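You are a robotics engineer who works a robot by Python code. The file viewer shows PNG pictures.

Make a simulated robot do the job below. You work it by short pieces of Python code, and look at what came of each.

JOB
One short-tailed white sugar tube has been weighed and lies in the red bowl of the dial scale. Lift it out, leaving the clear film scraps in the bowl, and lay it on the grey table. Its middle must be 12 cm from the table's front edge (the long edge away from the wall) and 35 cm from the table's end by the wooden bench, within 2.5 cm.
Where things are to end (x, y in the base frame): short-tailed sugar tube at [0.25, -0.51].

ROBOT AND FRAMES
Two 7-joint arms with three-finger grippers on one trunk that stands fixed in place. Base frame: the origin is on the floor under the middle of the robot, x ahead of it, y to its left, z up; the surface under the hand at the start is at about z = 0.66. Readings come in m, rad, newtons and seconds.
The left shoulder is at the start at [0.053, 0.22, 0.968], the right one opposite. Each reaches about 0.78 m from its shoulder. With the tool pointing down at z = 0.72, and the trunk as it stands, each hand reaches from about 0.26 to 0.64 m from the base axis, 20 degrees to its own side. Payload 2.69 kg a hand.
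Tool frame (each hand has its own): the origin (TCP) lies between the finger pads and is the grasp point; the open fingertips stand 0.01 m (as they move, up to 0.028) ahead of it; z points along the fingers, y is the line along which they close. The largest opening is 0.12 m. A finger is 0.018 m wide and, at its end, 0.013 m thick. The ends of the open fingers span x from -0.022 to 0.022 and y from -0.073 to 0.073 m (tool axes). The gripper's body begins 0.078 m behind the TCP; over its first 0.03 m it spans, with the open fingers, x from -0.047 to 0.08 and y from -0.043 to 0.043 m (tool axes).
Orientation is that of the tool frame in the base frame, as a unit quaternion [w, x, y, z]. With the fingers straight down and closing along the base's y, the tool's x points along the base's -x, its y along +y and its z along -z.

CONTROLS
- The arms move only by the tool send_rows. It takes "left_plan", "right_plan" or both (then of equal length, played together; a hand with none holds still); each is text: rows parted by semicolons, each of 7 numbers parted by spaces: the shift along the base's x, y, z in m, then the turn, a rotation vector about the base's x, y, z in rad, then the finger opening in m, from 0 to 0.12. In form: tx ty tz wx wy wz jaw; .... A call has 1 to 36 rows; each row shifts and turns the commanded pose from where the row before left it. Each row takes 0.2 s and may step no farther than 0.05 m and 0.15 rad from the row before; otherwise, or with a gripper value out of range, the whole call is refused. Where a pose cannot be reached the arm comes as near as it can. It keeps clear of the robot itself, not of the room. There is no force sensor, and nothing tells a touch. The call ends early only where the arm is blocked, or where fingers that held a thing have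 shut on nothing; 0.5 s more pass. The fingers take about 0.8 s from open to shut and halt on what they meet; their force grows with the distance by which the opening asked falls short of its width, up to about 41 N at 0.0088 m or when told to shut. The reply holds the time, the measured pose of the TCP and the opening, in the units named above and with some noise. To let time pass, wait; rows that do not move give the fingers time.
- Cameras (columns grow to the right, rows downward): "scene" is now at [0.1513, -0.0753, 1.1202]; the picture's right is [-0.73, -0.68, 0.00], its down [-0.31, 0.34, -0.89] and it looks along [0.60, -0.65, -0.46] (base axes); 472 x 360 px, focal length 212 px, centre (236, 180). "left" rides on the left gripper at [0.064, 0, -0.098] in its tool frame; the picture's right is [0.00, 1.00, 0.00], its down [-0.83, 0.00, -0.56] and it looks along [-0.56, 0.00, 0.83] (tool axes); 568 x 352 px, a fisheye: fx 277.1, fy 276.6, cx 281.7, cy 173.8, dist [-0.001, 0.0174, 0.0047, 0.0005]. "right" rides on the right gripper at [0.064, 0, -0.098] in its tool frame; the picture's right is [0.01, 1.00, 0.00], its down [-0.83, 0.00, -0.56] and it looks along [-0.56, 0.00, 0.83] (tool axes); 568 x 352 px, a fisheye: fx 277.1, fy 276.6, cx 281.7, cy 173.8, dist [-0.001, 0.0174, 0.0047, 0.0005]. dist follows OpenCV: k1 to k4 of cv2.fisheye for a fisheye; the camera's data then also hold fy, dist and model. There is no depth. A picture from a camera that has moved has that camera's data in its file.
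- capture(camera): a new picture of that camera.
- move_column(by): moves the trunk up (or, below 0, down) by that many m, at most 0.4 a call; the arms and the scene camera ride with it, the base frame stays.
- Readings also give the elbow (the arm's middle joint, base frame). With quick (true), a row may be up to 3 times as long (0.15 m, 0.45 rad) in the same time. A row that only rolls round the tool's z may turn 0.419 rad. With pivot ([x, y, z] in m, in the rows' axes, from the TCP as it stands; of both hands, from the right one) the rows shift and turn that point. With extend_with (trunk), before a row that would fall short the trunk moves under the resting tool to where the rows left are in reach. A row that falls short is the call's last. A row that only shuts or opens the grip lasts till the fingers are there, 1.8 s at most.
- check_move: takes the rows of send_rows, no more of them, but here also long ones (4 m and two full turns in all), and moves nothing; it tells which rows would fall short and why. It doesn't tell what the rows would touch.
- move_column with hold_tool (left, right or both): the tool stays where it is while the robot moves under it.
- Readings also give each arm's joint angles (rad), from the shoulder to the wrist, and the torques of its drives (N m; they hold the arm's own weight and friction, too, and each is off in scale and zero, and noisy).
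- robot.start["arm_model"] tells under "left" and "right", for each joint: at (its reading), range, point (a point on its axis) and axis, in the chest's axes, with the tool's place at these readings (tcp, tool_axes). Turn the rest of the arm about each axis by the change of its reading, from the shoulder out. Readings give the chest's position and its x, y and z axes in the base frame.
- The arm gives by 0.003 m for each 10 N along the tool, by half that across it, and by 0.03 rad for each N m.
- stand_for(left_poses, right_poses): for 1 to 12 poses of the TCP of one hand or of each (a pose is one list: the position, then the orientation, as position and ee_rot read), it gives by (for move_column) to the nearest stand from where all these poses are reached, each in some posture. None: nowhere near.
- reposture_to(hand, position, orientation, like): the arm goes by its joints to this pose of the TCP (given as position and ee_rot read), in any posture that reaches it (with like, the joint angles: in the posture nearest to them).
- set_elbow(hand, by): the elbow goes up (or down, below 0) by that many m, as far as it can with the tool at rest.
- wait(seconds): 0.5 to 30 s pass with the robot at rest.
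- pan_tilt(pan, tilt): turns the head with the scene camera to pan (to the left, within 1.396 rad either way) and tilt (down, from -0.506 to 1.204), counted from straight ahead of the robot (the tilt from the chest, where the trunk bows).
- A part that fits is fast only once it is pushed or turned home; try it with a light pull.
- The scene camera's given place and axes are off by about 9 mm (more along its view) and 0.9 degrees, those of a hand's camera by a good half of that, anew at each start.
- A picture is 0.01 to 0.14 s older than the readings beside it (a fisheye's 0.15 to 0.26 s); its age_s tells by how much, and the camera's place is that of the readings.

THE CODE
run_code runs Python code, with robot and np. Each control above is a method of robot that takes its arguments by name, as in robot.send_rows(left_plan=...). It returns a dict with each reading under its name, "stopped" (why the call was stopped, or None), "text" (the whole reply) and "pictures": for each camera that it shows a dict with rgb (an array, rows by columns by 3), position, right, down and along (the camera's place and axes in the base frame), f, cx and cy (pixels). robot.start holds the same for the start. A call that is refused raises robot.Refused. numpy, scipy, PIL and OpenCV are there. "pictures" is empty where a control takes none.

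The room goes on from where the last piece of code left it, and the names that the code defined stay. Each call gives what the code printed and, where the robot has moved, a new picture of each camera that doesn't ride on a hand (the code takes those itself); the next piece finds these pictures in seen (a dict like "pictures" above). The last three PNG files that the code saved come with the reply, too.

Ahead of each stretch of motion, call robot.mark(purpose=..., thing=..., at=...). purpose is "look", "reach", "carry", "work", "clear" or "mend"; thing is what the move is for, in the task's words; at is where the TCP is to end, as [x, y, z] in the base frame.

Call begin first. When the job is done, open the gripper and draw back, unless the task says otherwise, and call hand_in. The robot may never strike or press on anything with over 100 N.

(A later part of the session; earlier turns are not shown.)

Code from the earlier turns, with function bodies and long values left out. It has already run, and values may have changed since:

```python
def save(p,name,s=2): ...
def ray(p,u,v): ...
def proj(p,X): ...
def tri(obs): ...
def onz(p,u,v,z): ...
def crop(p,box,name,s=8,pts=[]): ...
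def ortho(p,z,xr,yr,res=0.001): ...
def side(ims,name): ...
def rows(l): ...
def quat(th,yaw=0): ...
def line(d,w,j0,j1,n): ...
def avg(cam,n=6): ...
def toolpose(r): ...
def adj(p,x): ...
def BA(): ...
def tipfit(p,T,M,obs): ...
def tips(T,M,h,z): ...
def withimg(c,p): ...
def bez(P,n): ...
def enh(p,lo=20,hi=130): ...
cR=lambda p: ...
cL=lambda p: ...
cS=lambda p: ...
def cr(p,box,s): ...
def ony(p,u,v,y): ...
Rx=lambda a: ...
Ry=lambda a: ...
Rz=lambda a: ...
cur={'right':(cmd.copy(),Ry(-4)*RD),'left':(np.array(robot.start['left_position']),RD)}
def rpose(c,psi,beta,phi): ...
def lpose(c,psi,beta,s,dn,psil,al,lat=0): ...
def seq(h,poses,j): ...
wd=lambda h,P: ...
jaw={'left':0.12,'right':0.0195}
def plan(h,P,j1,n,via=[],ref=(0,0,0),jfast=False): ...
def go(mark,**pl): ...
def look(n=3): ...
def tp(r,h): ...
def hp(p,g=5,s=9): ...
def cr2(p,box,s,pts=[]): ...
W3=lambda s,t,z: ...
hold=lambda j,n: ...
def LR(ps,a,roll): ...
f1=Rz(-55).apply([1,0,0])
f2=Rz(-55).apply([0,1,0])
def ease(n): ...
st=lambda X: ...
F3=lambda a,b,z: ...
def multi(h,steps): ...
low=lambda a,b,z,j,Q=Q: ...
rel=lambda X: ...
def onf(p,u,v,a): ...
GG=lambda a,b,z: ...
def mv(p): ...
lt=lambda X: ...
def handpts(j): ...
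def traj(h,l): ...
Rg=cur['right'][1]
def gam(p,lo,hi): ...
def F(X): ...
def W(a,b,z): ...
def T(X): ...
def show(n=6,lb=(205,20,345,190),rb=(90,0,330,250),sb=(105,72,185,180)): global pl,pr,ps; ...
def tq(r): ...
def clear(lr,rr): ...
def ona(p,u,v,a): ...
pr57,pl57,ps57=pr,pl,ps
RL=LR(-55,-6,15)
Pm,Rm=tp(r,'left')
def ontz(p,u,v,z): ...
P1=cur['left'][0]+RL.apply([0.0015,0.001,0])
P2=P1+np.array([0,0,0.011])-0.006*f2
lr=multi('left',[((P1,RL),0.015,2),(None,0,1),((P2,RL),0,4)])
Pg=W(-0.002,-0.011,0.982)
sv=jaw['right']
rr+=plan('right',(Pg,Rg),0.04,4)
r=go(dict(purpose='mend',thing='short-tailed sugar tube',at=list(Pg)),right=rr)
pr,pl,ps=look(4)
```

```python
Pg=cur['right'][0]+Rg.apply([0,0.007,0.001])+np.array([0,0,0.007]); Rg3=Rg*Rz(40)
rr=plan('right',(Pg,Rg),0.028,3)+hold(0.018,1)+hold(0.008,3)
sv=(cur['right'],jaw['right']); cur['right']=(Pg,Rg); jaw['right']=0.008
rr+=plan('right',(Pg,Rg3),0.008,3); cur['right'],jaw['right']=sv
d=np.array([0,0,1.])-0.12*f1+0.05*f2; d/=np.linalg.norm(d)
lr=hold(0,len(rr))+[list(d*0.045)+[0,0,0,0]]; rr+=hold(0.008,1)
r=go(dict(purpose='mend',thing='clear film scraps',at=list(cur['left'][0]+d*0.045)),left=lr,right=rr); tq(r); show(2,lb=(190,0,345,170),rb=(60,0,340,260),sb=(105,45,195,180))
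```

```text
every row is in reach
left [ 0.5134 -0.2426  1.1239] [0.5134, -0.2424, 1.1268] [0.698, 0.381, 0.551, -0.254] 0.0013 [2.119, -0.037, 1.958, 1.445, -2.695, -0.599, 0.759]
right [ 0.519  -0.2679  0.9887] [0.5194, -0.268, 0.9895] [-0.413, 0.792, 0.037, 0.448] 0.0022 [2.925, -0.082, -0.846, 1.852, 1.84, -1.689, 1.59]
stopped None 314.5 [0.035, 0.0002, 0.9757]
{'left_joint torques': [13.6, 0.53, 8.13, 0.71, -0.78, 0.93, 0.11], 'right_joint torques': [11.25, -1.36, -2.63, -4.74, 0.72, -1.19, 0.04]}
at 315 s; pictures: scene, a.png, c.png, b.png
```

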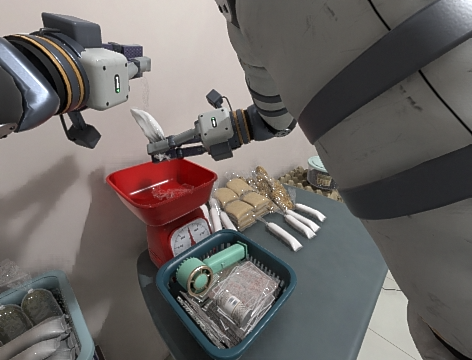

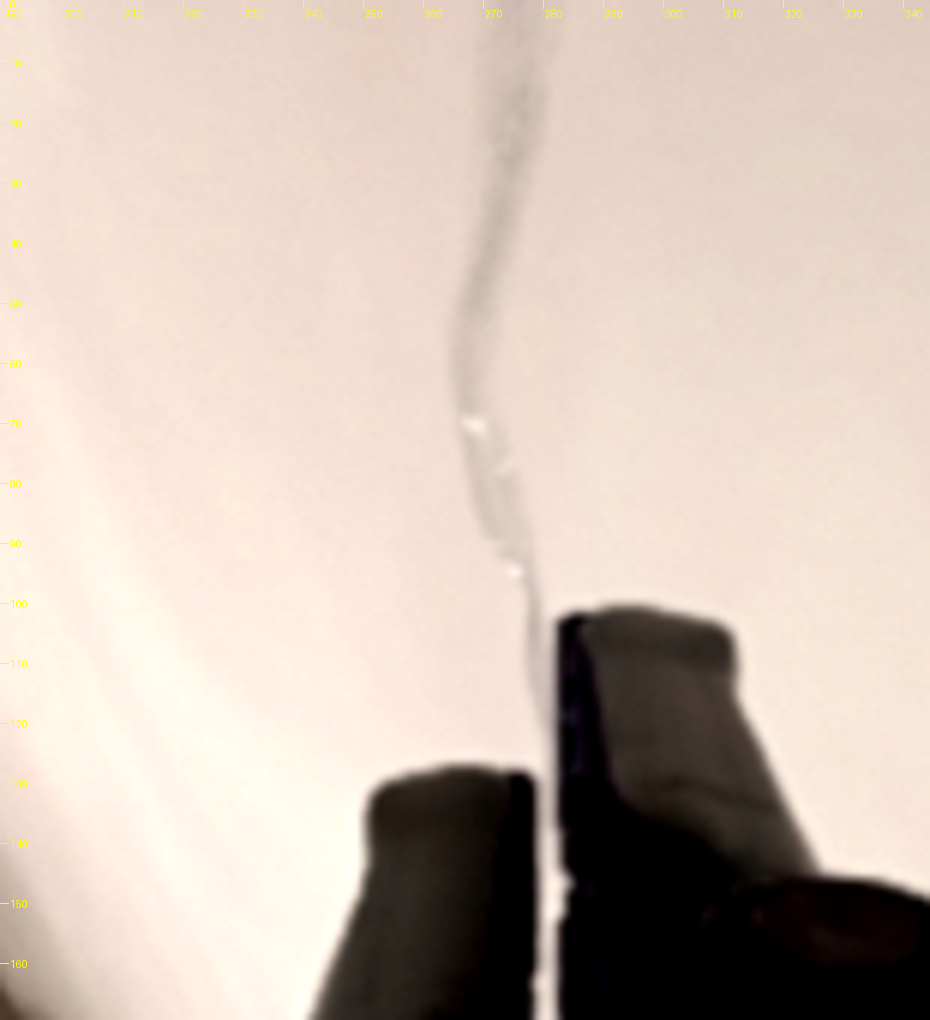

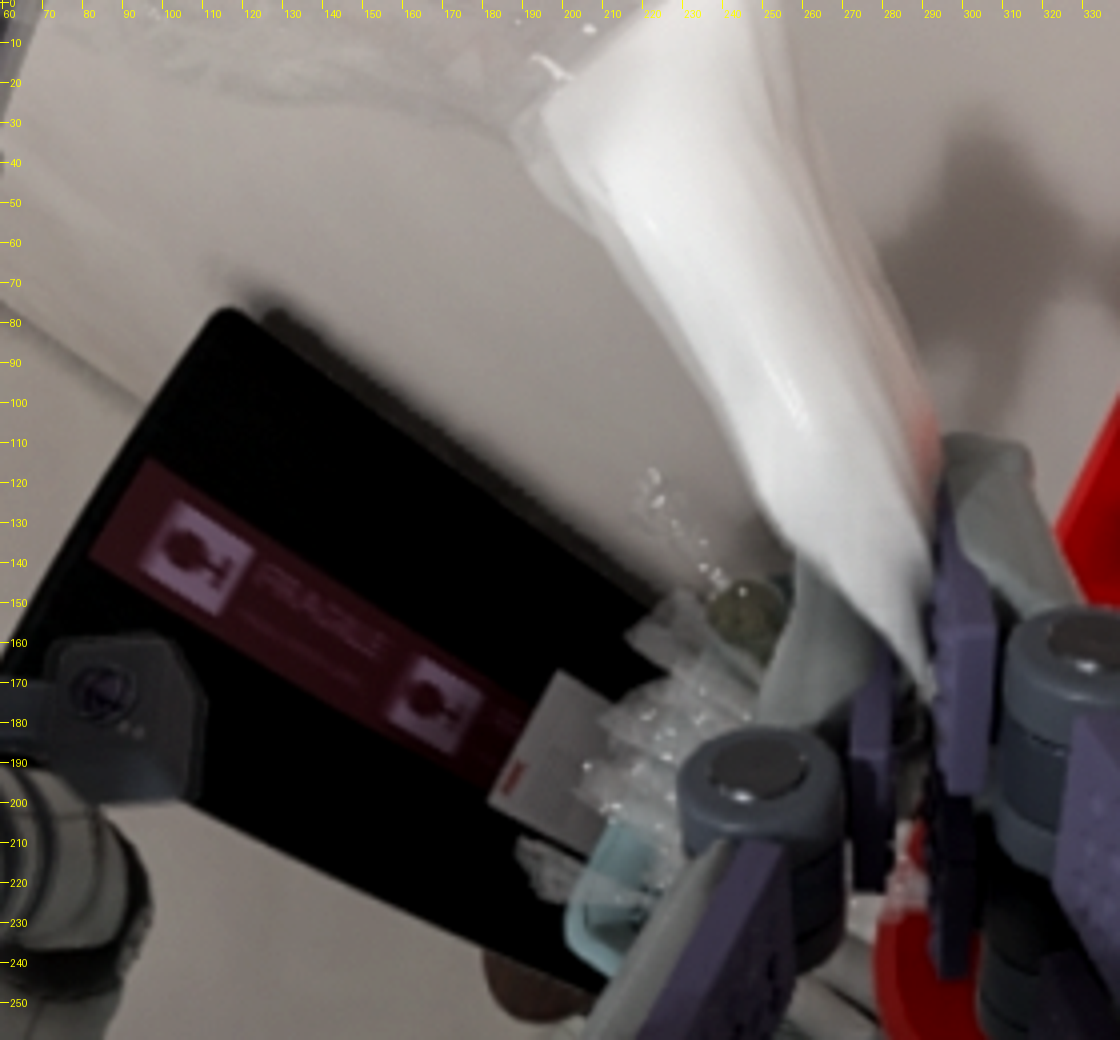

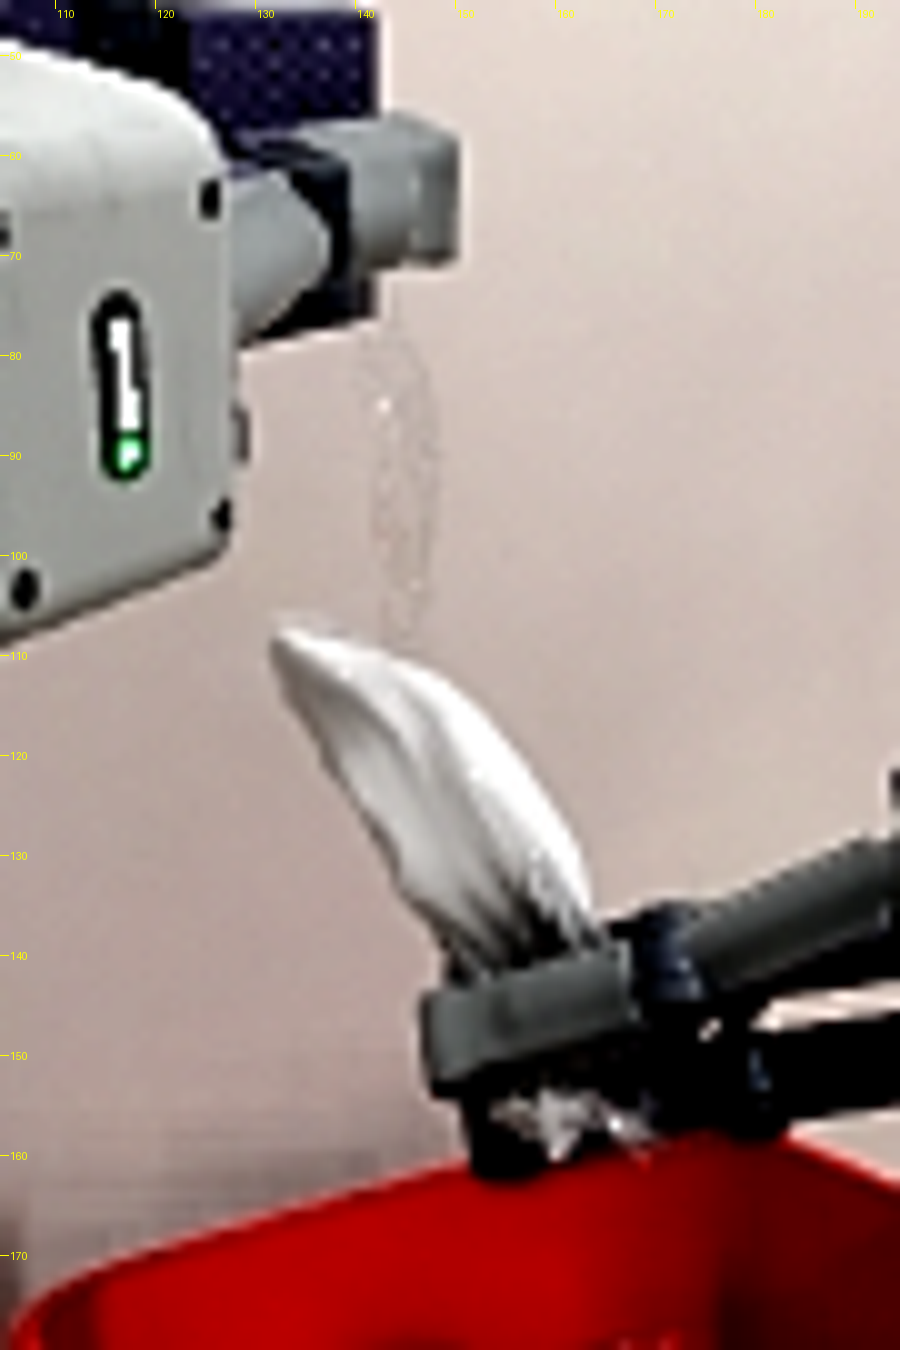

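```python
Pm,Rm=tp(r,'right')
for nm,obs in dict(near=[(pr,195,27),(ps,132,109)],sh=[(pr,215,50),(ps,147,112)]).items():
    X,e=tri(obs); print(nm,X,F(X),T(X),e)
RT=LR(40,90,180); PT=np.array([0.228,-0.535,0.79]); print(RT.as_matrix().round(2),(RT*cur['right'][1].inv()).magnitude())
rr=hold(0.008,1)+plan('right',(PT,RT),0.008,18,via=[np.array([0.31,-0.47,1.02])])
Pl=cur['left'][0]-0.02*f1+0.005*f2+np.array([0,0,0.015]); lr=plan('left',(Pl,RL),0,3)+hold(0,16)
print(max(np.linalg.norm(x[:3]) for x in rr),max(np.linalg.norm(x[3:6]) for x in rr))
for p,Q,j in traj('right',rr): print(p.round(3),(p+Q.apply([0.07,-0.025,0.055])).round(3),(p+Q.apply(handpts(j)))[:,2].min().round(3),round(wd('right',(p,Q)),3))
```

```text
near [ 0.5563 -0.2387  1.0555] [0.0022 0.0385 1.0555] [ 0.0617 -0.0444  0.0282] [array([-3.4, -4. ]), array([0.4, 1.5])]
sh [ 0.5429 -0.2593  1.0475] [0.0114 0.0157 1.0475] [ 0.0542 -0.0317  0.007 ] [array([-7.5, -8.9]), array([1. , 2.7])]
[[ 0.77  0.64  0.  ]
 [ 0.64 -0.77  0.  ]
 [ 0.   -0.   -1.  ]] 1.4252918241536408
0.032404422686385055 0.09667677101817333
[ 0.519 -0.268  0.989] [ 0.588 -0.236  1.042] 0.95 0.38
[ 0.515 -0.272  0.989] [ 0.584 -0.239  1.041] 0.95 0.381
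[ 0.504 -0.282  0.991] [ 0.574 -0.246  1.04 ] 0.951 0.383
[ 0.487 -0.299  0.992] [ 0.557 -0.258  1.037] 0.951 0.388
[ 0.464 -0.321  0.992] [ 0.534 -0.275  1.031] 0.951 0.395
[ 0.44  -0.343  0.991] [ 0.51  -0.292  1.023] 0.949 0.402
[ 0.417 -0.366  0.987] [ 0.486 -0.309  1.012] 0.945 0.409
[ 0.394 -0.387  0.981] [ 0.461 -0.327  0.998] 0.939 0.415
[ 0.371 -0.409  0.971] [ 0.437 -0.345  0.981] 0.93 0.419
[ 0.349 -0.429  0.959] [ 0.413 -0.362  0.961] 0.919 0.421
[ 0.328 -0.448  0.944] [ 0.389 -0.38   0.938] 0.905 0.42
[ 0.308 -0.466  0.926] [ 0.366 -0.396  0.912] 0.889 0.417
[ 0.289 -0.483  0.905] [ 0.345 -0.412  0.883] 0.869 0.411
[ 0.273 -0.498  0.882] [ 0.324 -0.427  0.852] 0.848 0.402
[ 0.257 -0.511  0.857] [ 0.305 -0.441  0.819] 0.825 0.392
[ 0.244 -0.522  0.829] [ 0.287 -0.454  0.784] 0.8 0.38
[ 0.235 -0.529  0.808] [ 0.275 -0.464  0.758] 0.781 0.37
[ 0.23  -0.534  0.795] [ 0.268 -0.469  0.741] 0.769 0.365
[ 0.228 -0.535  0.79 ] [ 0.266 -0.471  0.735] 0.764 0.363
at 315 s; pictures: none, as the robot has not moved
```

```python
r=go(dict(purpose='carry',thing='short-tailed sugar tube',at=list(PT)),left=lr,right=rr)
pr,pl,ps=look(2)
save(pr,'R60.png',2); save(pl,'L60.png',1); crop(ps,(250,150,420,320),'S60.png',6)
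```

```text
every row is in reach
left [ 0.506  -0.2234  1.1389] [0.507, -0.2227, 1.1401] [0.699, 0.381, 0.549, -0.255] 0.0013 [2.149, 0.023, 1.97, 1.513, -2.646, -0.627, 0.756]
right [ 0.228 -0.535  0.79 ] [0.2283, -0.5341, 0.7911] [-0.002, 0.94, 0.342, -0.001] 0.0016 [2.55, 0.148, -1.41, 1.941, 1.154, -1.192, 0.476]
stopped None 321.0 [0.0359, -0.0014, 0.9776]
at 321 s; pictures: scene, R60.png, L60.png, S60.png
```

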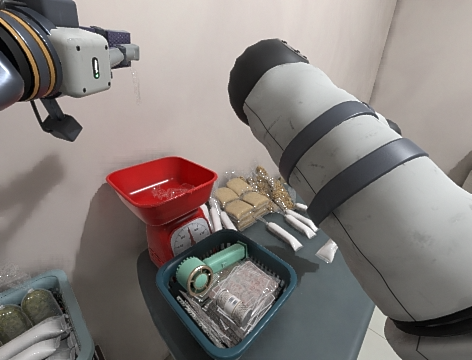

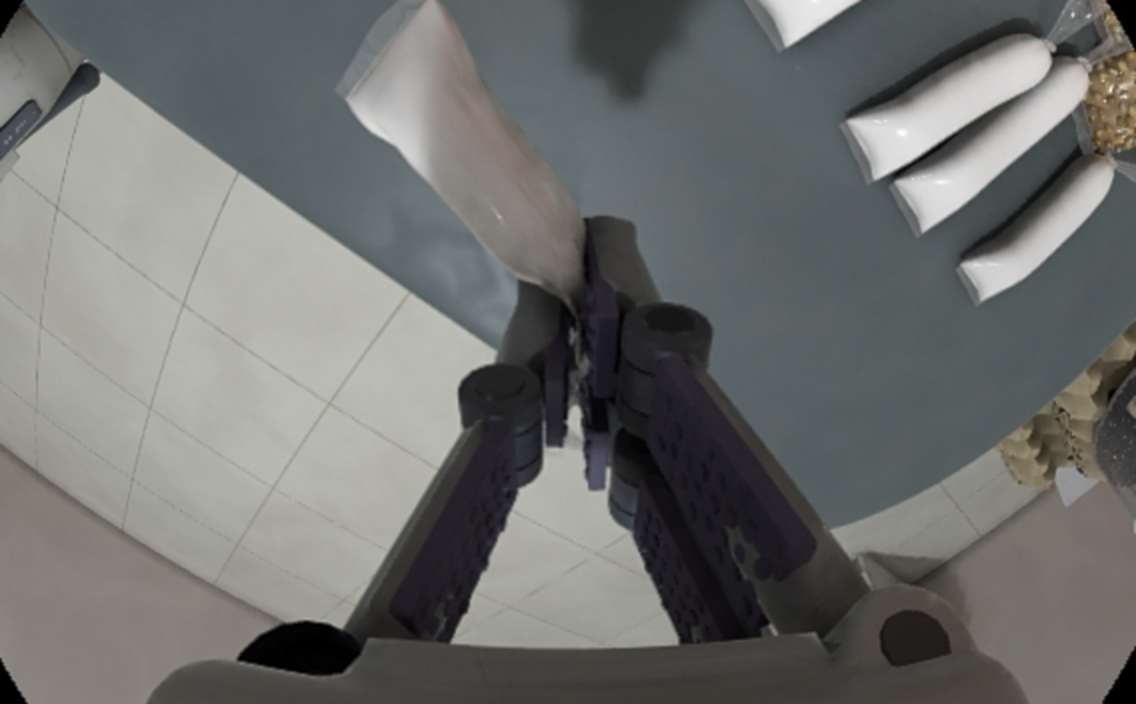

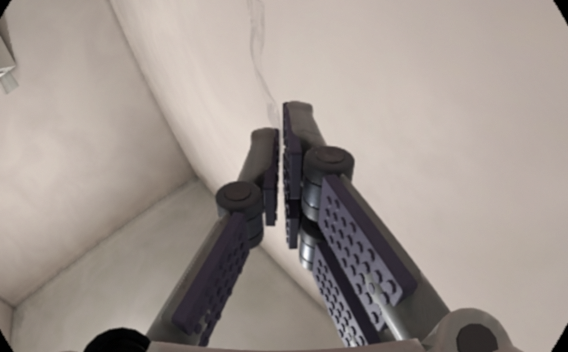

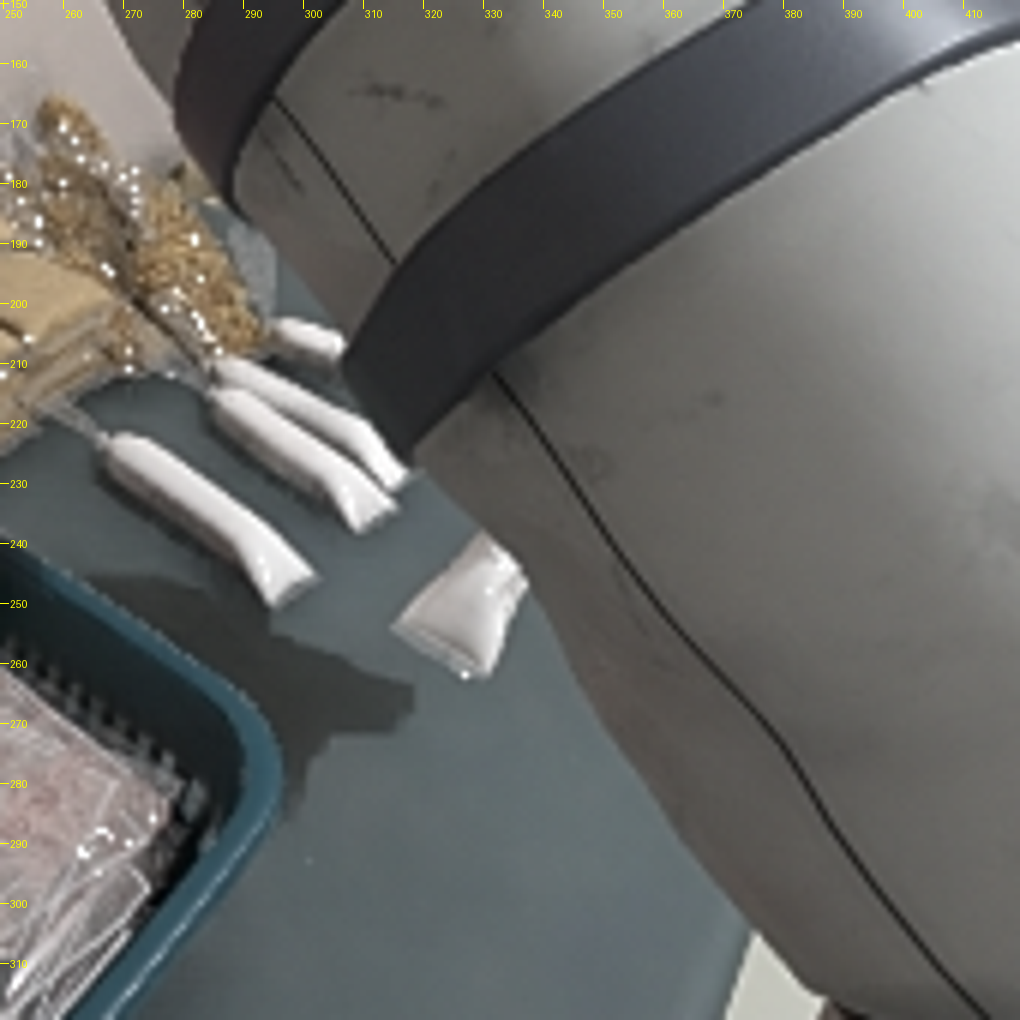

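```python
Pm,Rm=tp(r,'right')
for nm,obs in dict(c1=[(pr,173,49),(ps,330,260)],c2=[(pr,218,0),(ps,316,253)]).items():
    X,e=tri(obs); print(nm,X,T(X),e)
print(tri([(pr,392,24),(ps,302,245)]),tri([(pr,436,90),(ps,315,234)]))
for u,v in ((118,86),(205,147),(60,42)): print('edge',onz(pr,u,v,0.66))
print('knot',ontz(pr,287,205,0.01),ontz(pr,287,205,0.0))
crop(gam(pr,0,120),(230,100,340,260),'a.png',6)
```

```text
c1 [ 0.231  -0.4585  0.7599] [ 0.0507 -0.0561  0.0314] [array([ 0.8, -3.2]), array([0.9, 0.1])]
c2 [ 0.263  -0.4619  0.7546] [ 0.073  -0.0329  0.0366] [array([ 1.1, -2.9]), array([0.7, 0.2])]
(array([ 0.3343, -0.5628,  0.6601]), [array([ 1.5, -2. ]), array([0.7, 0.4])]) (array([ 0.3288, -0.6422,  0.6555]), [array([ 1.5, -2.5]), array([1. , 0.3])])
edge [ 0.1316 -0.4055  0.66  ]
edge [ 0.1317 -0.5131  0.66  ]
edge [ 0.1334 -0.3219  0.66  ]
knot [-0.0307  0.0006  0.01  ] [-0.0222  0.0003  0.    ]
at 321 s; pictures: a.png
```

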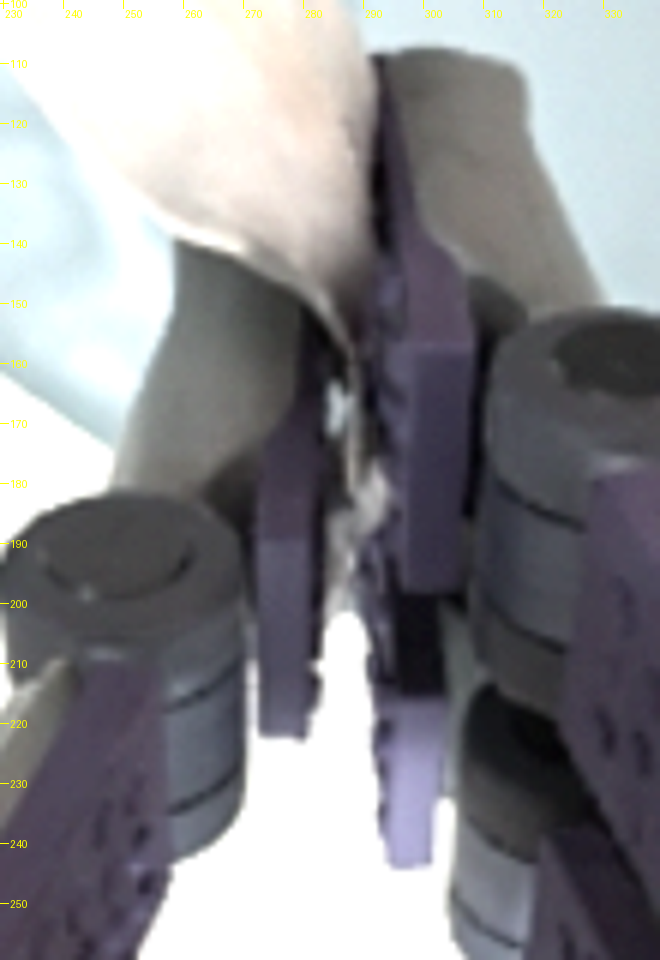

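```python
PT=np.array([0.245,-0.531,0.692])
rr=plan('right',(PT,RT),0.008,8)+hold(0.008,1)+hold(0.016,1)+hold(0.028,1)+hold(0.042,1)
r=go(dict(purpose='carry',thing='short-tailed sugar tube',at=list(PT)),right=rr); tq(r)
pr,pl,ps=look(4)
save(pr,'R61.png',2); crop(ps,(250,180,420,350),'S61.png',6)
```

```text
every row is in reach
left [ 0.506  -0.2234  1.1389] [0.507, -0.2227, 1.14] [0.699, 0.381, 0.549, -0.255] 0.0013 [2.143, 0.023, 1.97, 1.513, -2.649, -0.625, 0.757]
right [ 0.245 -0.531  0.692] [0.2444, -0.5316, 0.6914] [0.001, 0.939, 0.343, 0.0] 0.042 [2.372, 0.218, -1.166, 1.915, 1.396, -1.023, 0.424]
stopped None 324.4 [0.035, 0.0003, 0.9764]
{'left_joint torques': [14.09, 0.75, 7.71, 0.3, -0.79, 0.81, 0.08], 'right_joint torques': [9.5, -1.8, -6.19, -1.79, -0.17, 0.02, 0.12]}
at 324 s; pictures: scene, R61.png, S61.png
```

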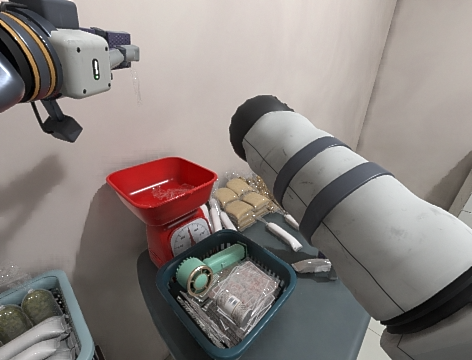

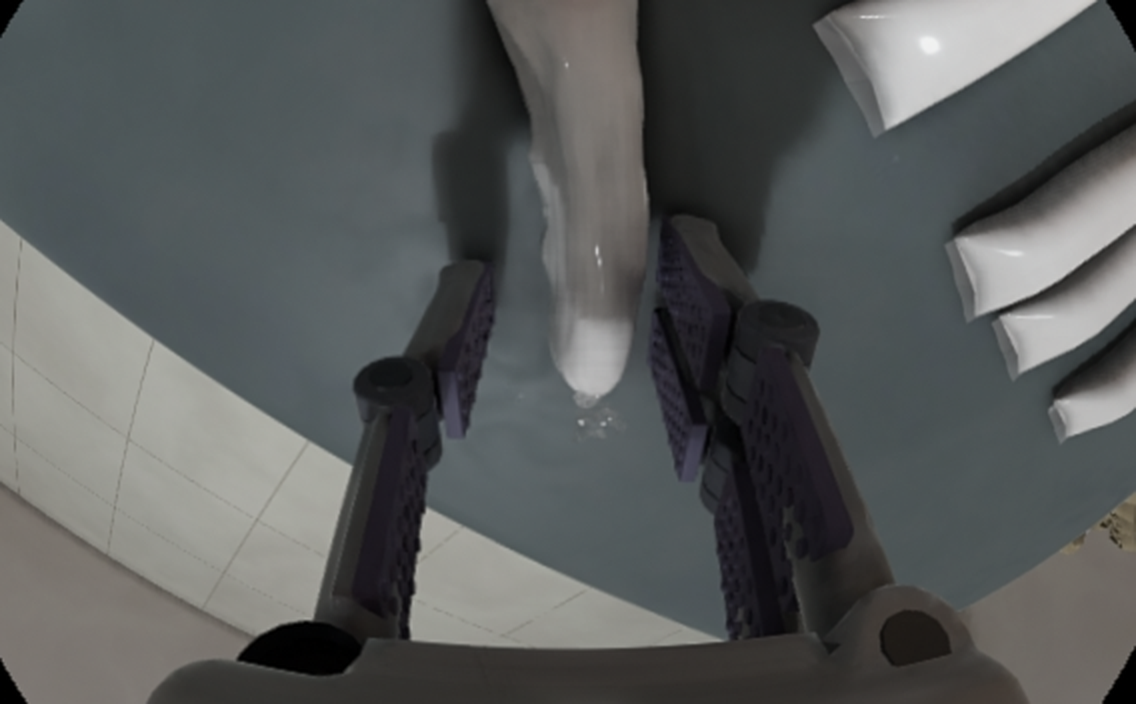

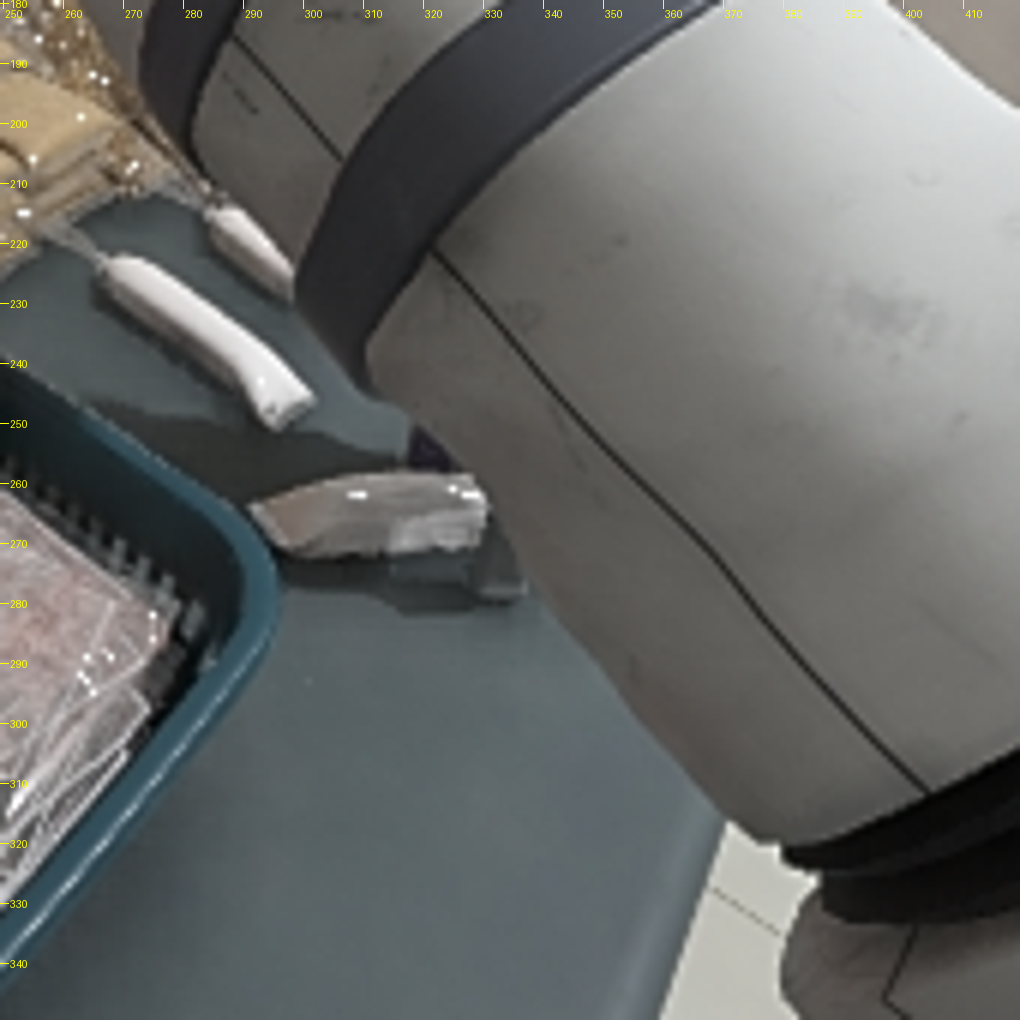

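```python
pr,pl,ps=look(8)
crop(gam(ps,30,200),(280,240,345,290),'b.png',16); crop(gam(pr,10,160),(200,0,400,240),'a.png',4)
for z in (0.668,0.674,0.68): print(z,'knot',onz(pr,294,198,z),'mid',onz(pr,290,20,z))
for z in (0.66,0.665,0.67): print(z,'seam',onz(ps,291,264,z),onz(ps,298,272,z))
print(proj(ps,[0.25,-0.51,0.673]),proj(pr,[0.25,-0.51,0.673]))
```

```text
0.668 knot [ 0.2223 -0.5569  0.668 ] mid [ 0.2936 -0.4914  0.668 ]
0.674 knot [ 0.2258 -0.5536  0.674 ] mid [ 0.2936 -0.4911  0.674 ]
0.68 knot [ 0.2292 -0.5502  0.68  ] mid [ 0.2937 -0.4909  0.68  ]
0.66 seam [ 0.3242 -0.4787  0.66  ] [ 0.2979 -0.4684  0.66  ]
0.665 seam [ 0.3223 -0.4743  0.665 ] [ 0.2963 -0.4642  0.665 ]
0.67 seam [ 0.3205 -0.47    0.67  ] [ 0.2948 -0.4599  0.67  ]
[323.91210688 269.37888727] [259.13211577 118.51871734]
at 324 s; pictures: b.png, a.png
```

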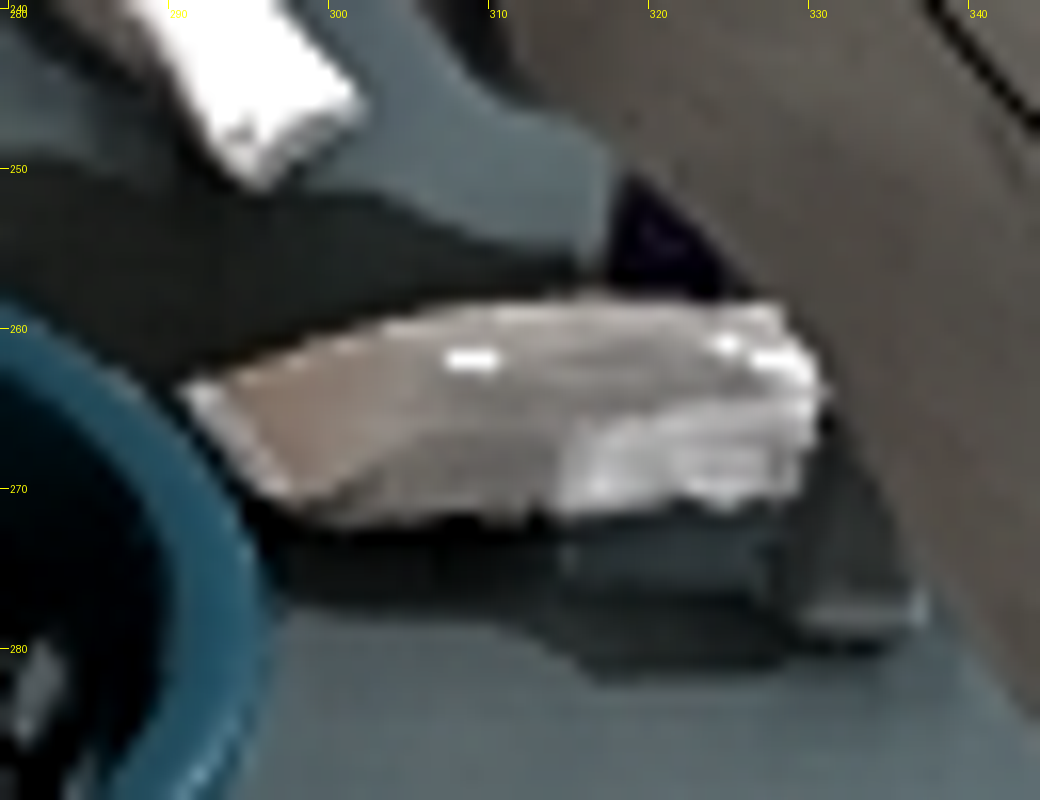

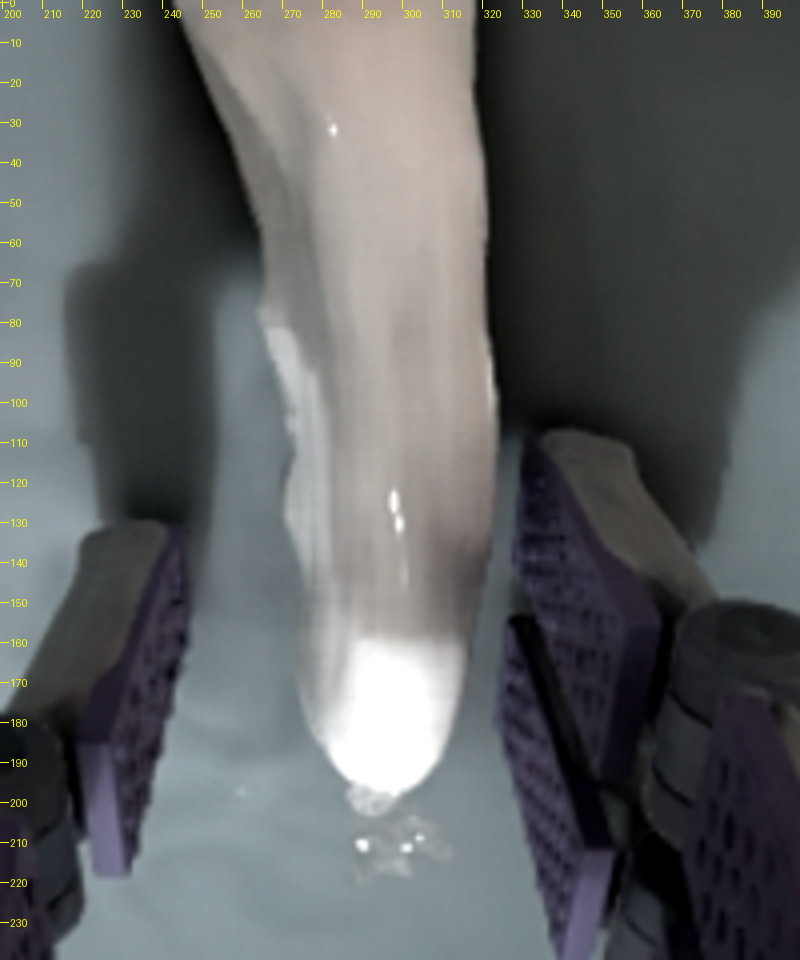

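```python
PT2=PT+np.array([-0.017,0.001,0])
sv=jaw['right']; jaw['right']=0.013
rr=hold(0.013,1)+plan('right',(PT2,RT),0.013,5,via=[(PT+PT2)/2+np.array([0,0,0.012])])+hold(0.013,1)+hold(0.045,1); jaw['right']=sv
r=go(dict(purpose='carry',thing='short-tailed sugar tube',at=list(PT2)),right=rr)
pr,pl,ps=look(6)
crop(gam(ps,30,200),(280,240,355,300),'b.png',14); crop(gam(pr,10,160),(200,0,400,240),'a.png',4)
```

```text
every row is in reach
left [ 0.506  -0.2234  1.1389] [0.507, -0.2227, 1.14] [0.699, 0.381, 0.549, -0.255] 0.0013 [2.143, 0.023, 1.97, 1.513, -2.649, -0.625, 0.757]
right [ 0.228 -0.53   0.692] [0.2281, -0.5298, 0.693] [-0.002, 0.939, 0.343, -0.002] 0.045 [2.389, 0.241, -1.175, 1.957, 1.396, -1.014, 0.367]
stopped None 327.4 [0.035, 0.0003, 0.9764]
at 327 s; pictures: scene, b.png, a.png
```

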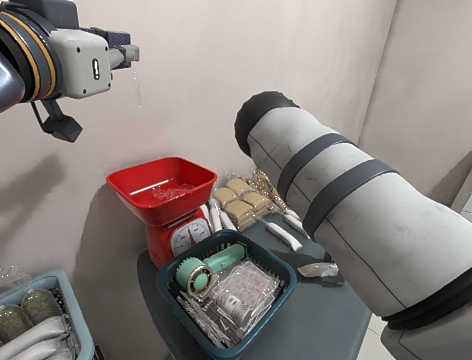

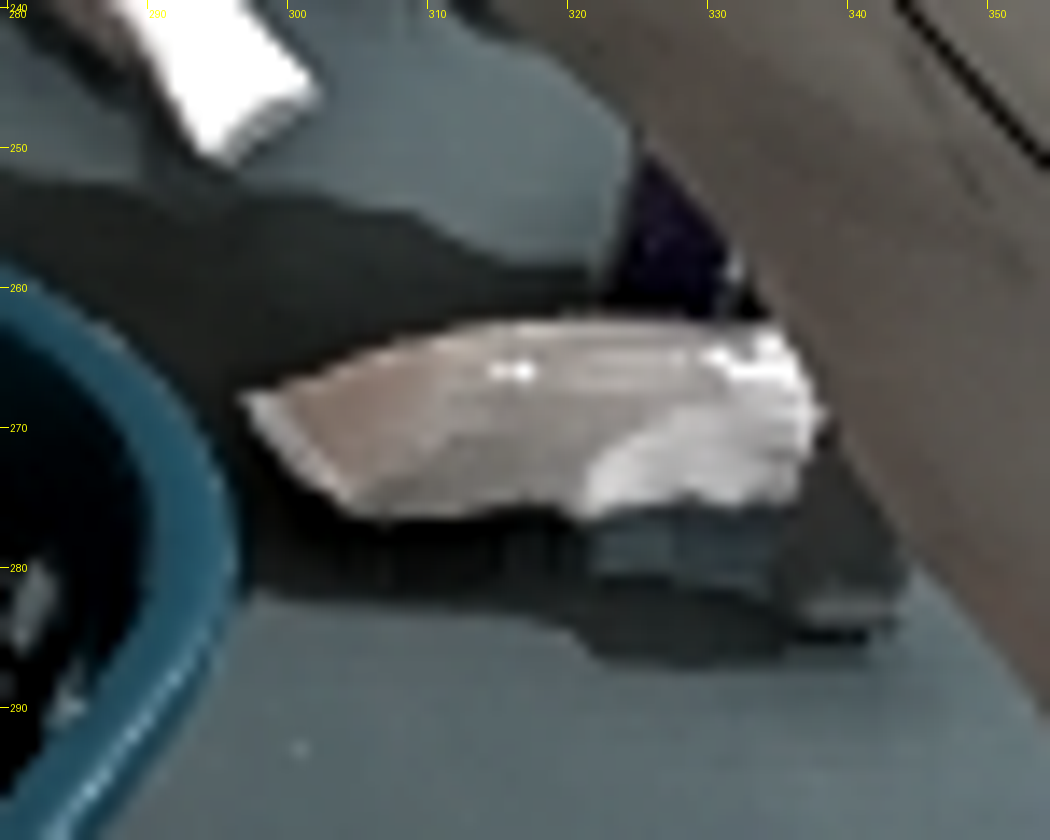

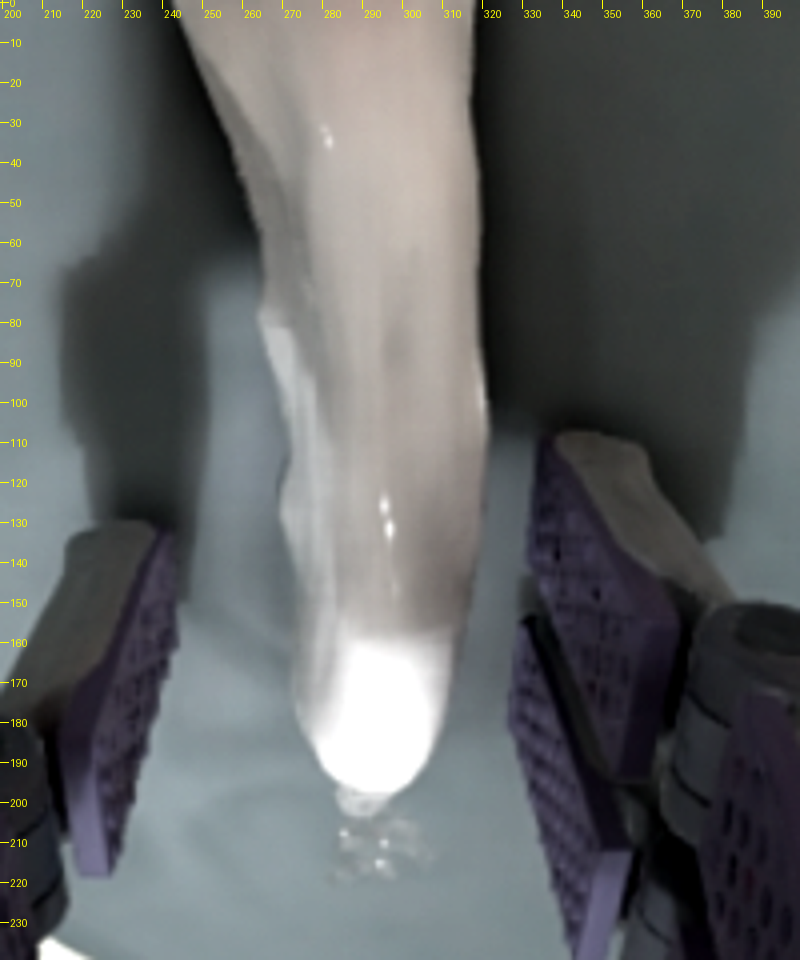

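```python
RL2=LR(-52,25,0); PL2=np.array([0.586,-0.251,0.950]); PU=PT2+np.array([0,0,0.17])
lr=plan('left',(PL2,RL2),0,13,via=[np.array([0.575,-0.25,1.07])])+hold(0.035,1)
rr=plan('right',(PU,RT),0.06,9)+hold(0.06,5)
print(wd('left',(PL2,RL2))); clear(lr,rr)
r=go(dict(purpose='mend',thing='clear film scraps',at=list(PL2)),left=lr,right=rr)
pr,pl,ps=look(6)
save(pr,'R63.png',2); save(pl,'L63.png',2); crop(ps,(95,125,230,240),'S63.png',8)
```

```text
0.5210639454317023
[ 0.327  0.338  0.936  0.916 -0.637  0.671]
every row is in reach
left [ 0.586 -0.251  0.95 ] [0.5848, -0.2496, 0.9512] [0.482, 0.37, 0.757, -0.238] 0.0351 [2.121, -0.182, 1.756, 0.976, -1.97, -0.665, 0.407]
right [ 0.228 -0.53   0.862] [0.2256, -0.5301, 0.8645] [-0.001, 0.94, 0.342, -0.002] 0.0596 [2.628, 0.079, -1.567, 1.89, 1.018, -1.351, 0.538]
stopped None 330.7 [0.035, 0.0003, 0.9764]
at 331 s; pictures: scene, R63.png, L63.png, S63.png
```

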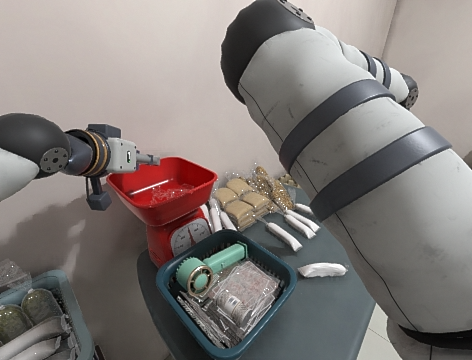

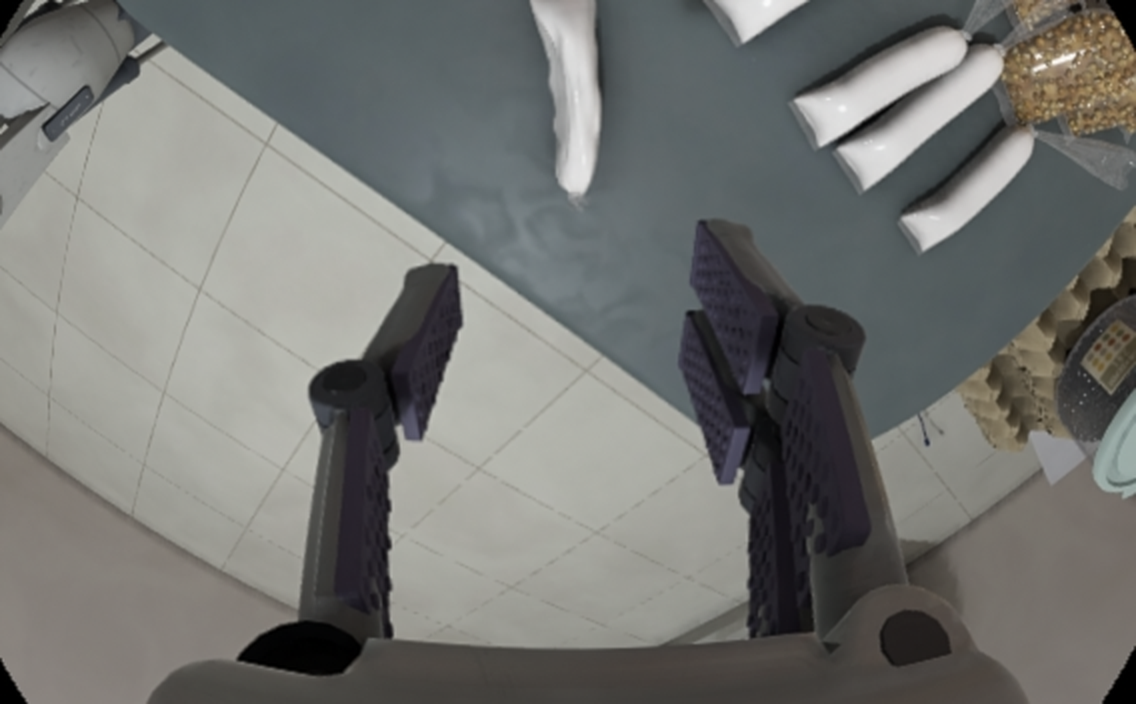

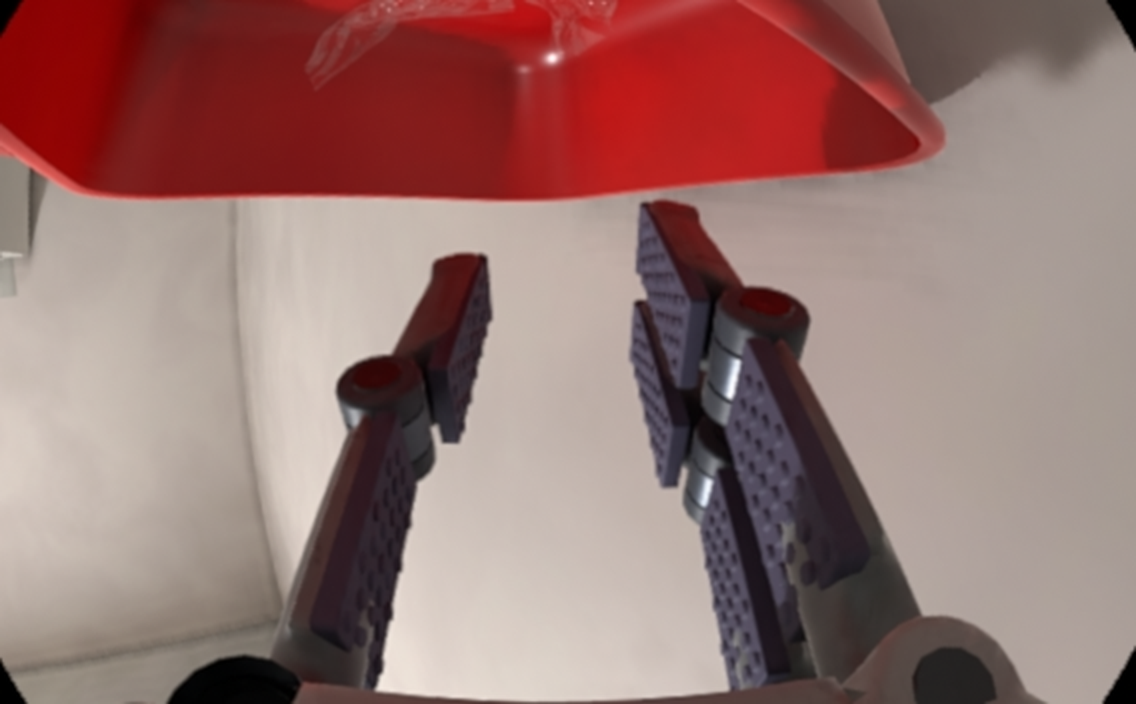

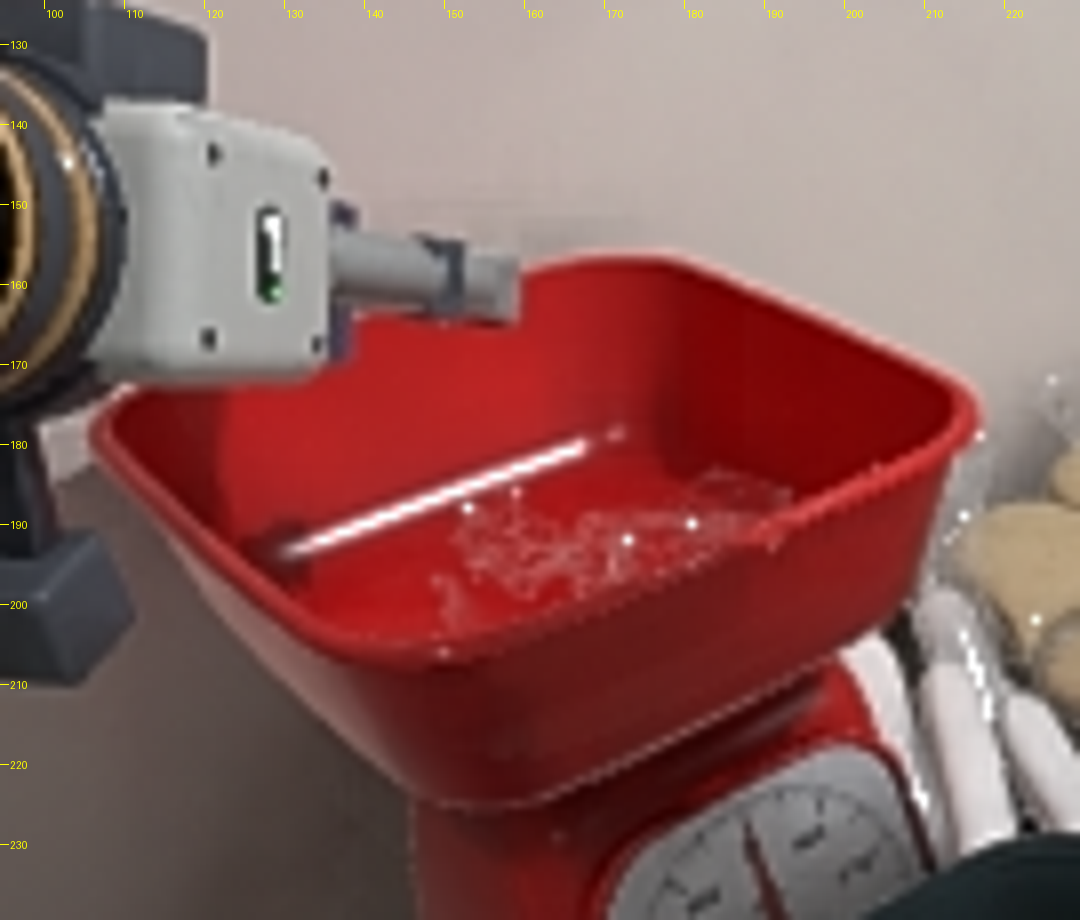

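```python
PL3=np.array([0.50,-0.15,1.05]); RL3=LR(-48,35,-45)
lr=plan('left',(PL3,RL3),0.06,10,via=[np.array([0.555,-0.21,1.03])])
clear(lr,hold(0.06,10))
r=go(dict(purpose='clear',thing='clear film scraps',at=list(PL3)),left=lr)
pr,pl,ps=look(10)
save(pl,'L64.png',2); crop(ps,(250,190,390,330),'S64.png',7,pts=[[0.25,-0.51,0.673]]); crop(pr,(230,0,340,130),'R64.png',8,pts=[[0.25,-0.51,0.673]])
```

```text
[ 0.323  0.338  0.938  0.919 -0.636  0.836]
every row is in reach
left [ 0.5  -0.15  1.05] [0.4998, -0.1472, 1.0522] [0.318, 0.025, 0.887, -0.335] 0.0609 [2.297, 0.093, 1.997, 1.47, -1.888, -1.234, 1.393]
right [ 0.228 -0.53   0.862] [0.2255, -0.5301, 0.8645] [-0.001, 0.94, 0.342, -0.002] 0.0596 [2.628, 0.079, -1.569, 1.89, 1.018, -1.351, 0.538]
stopped None 334.1 [0.035, 0.0003, 0.9762]
at 334 s; pictures: scene, L64.png, S64.png, R64.png
```

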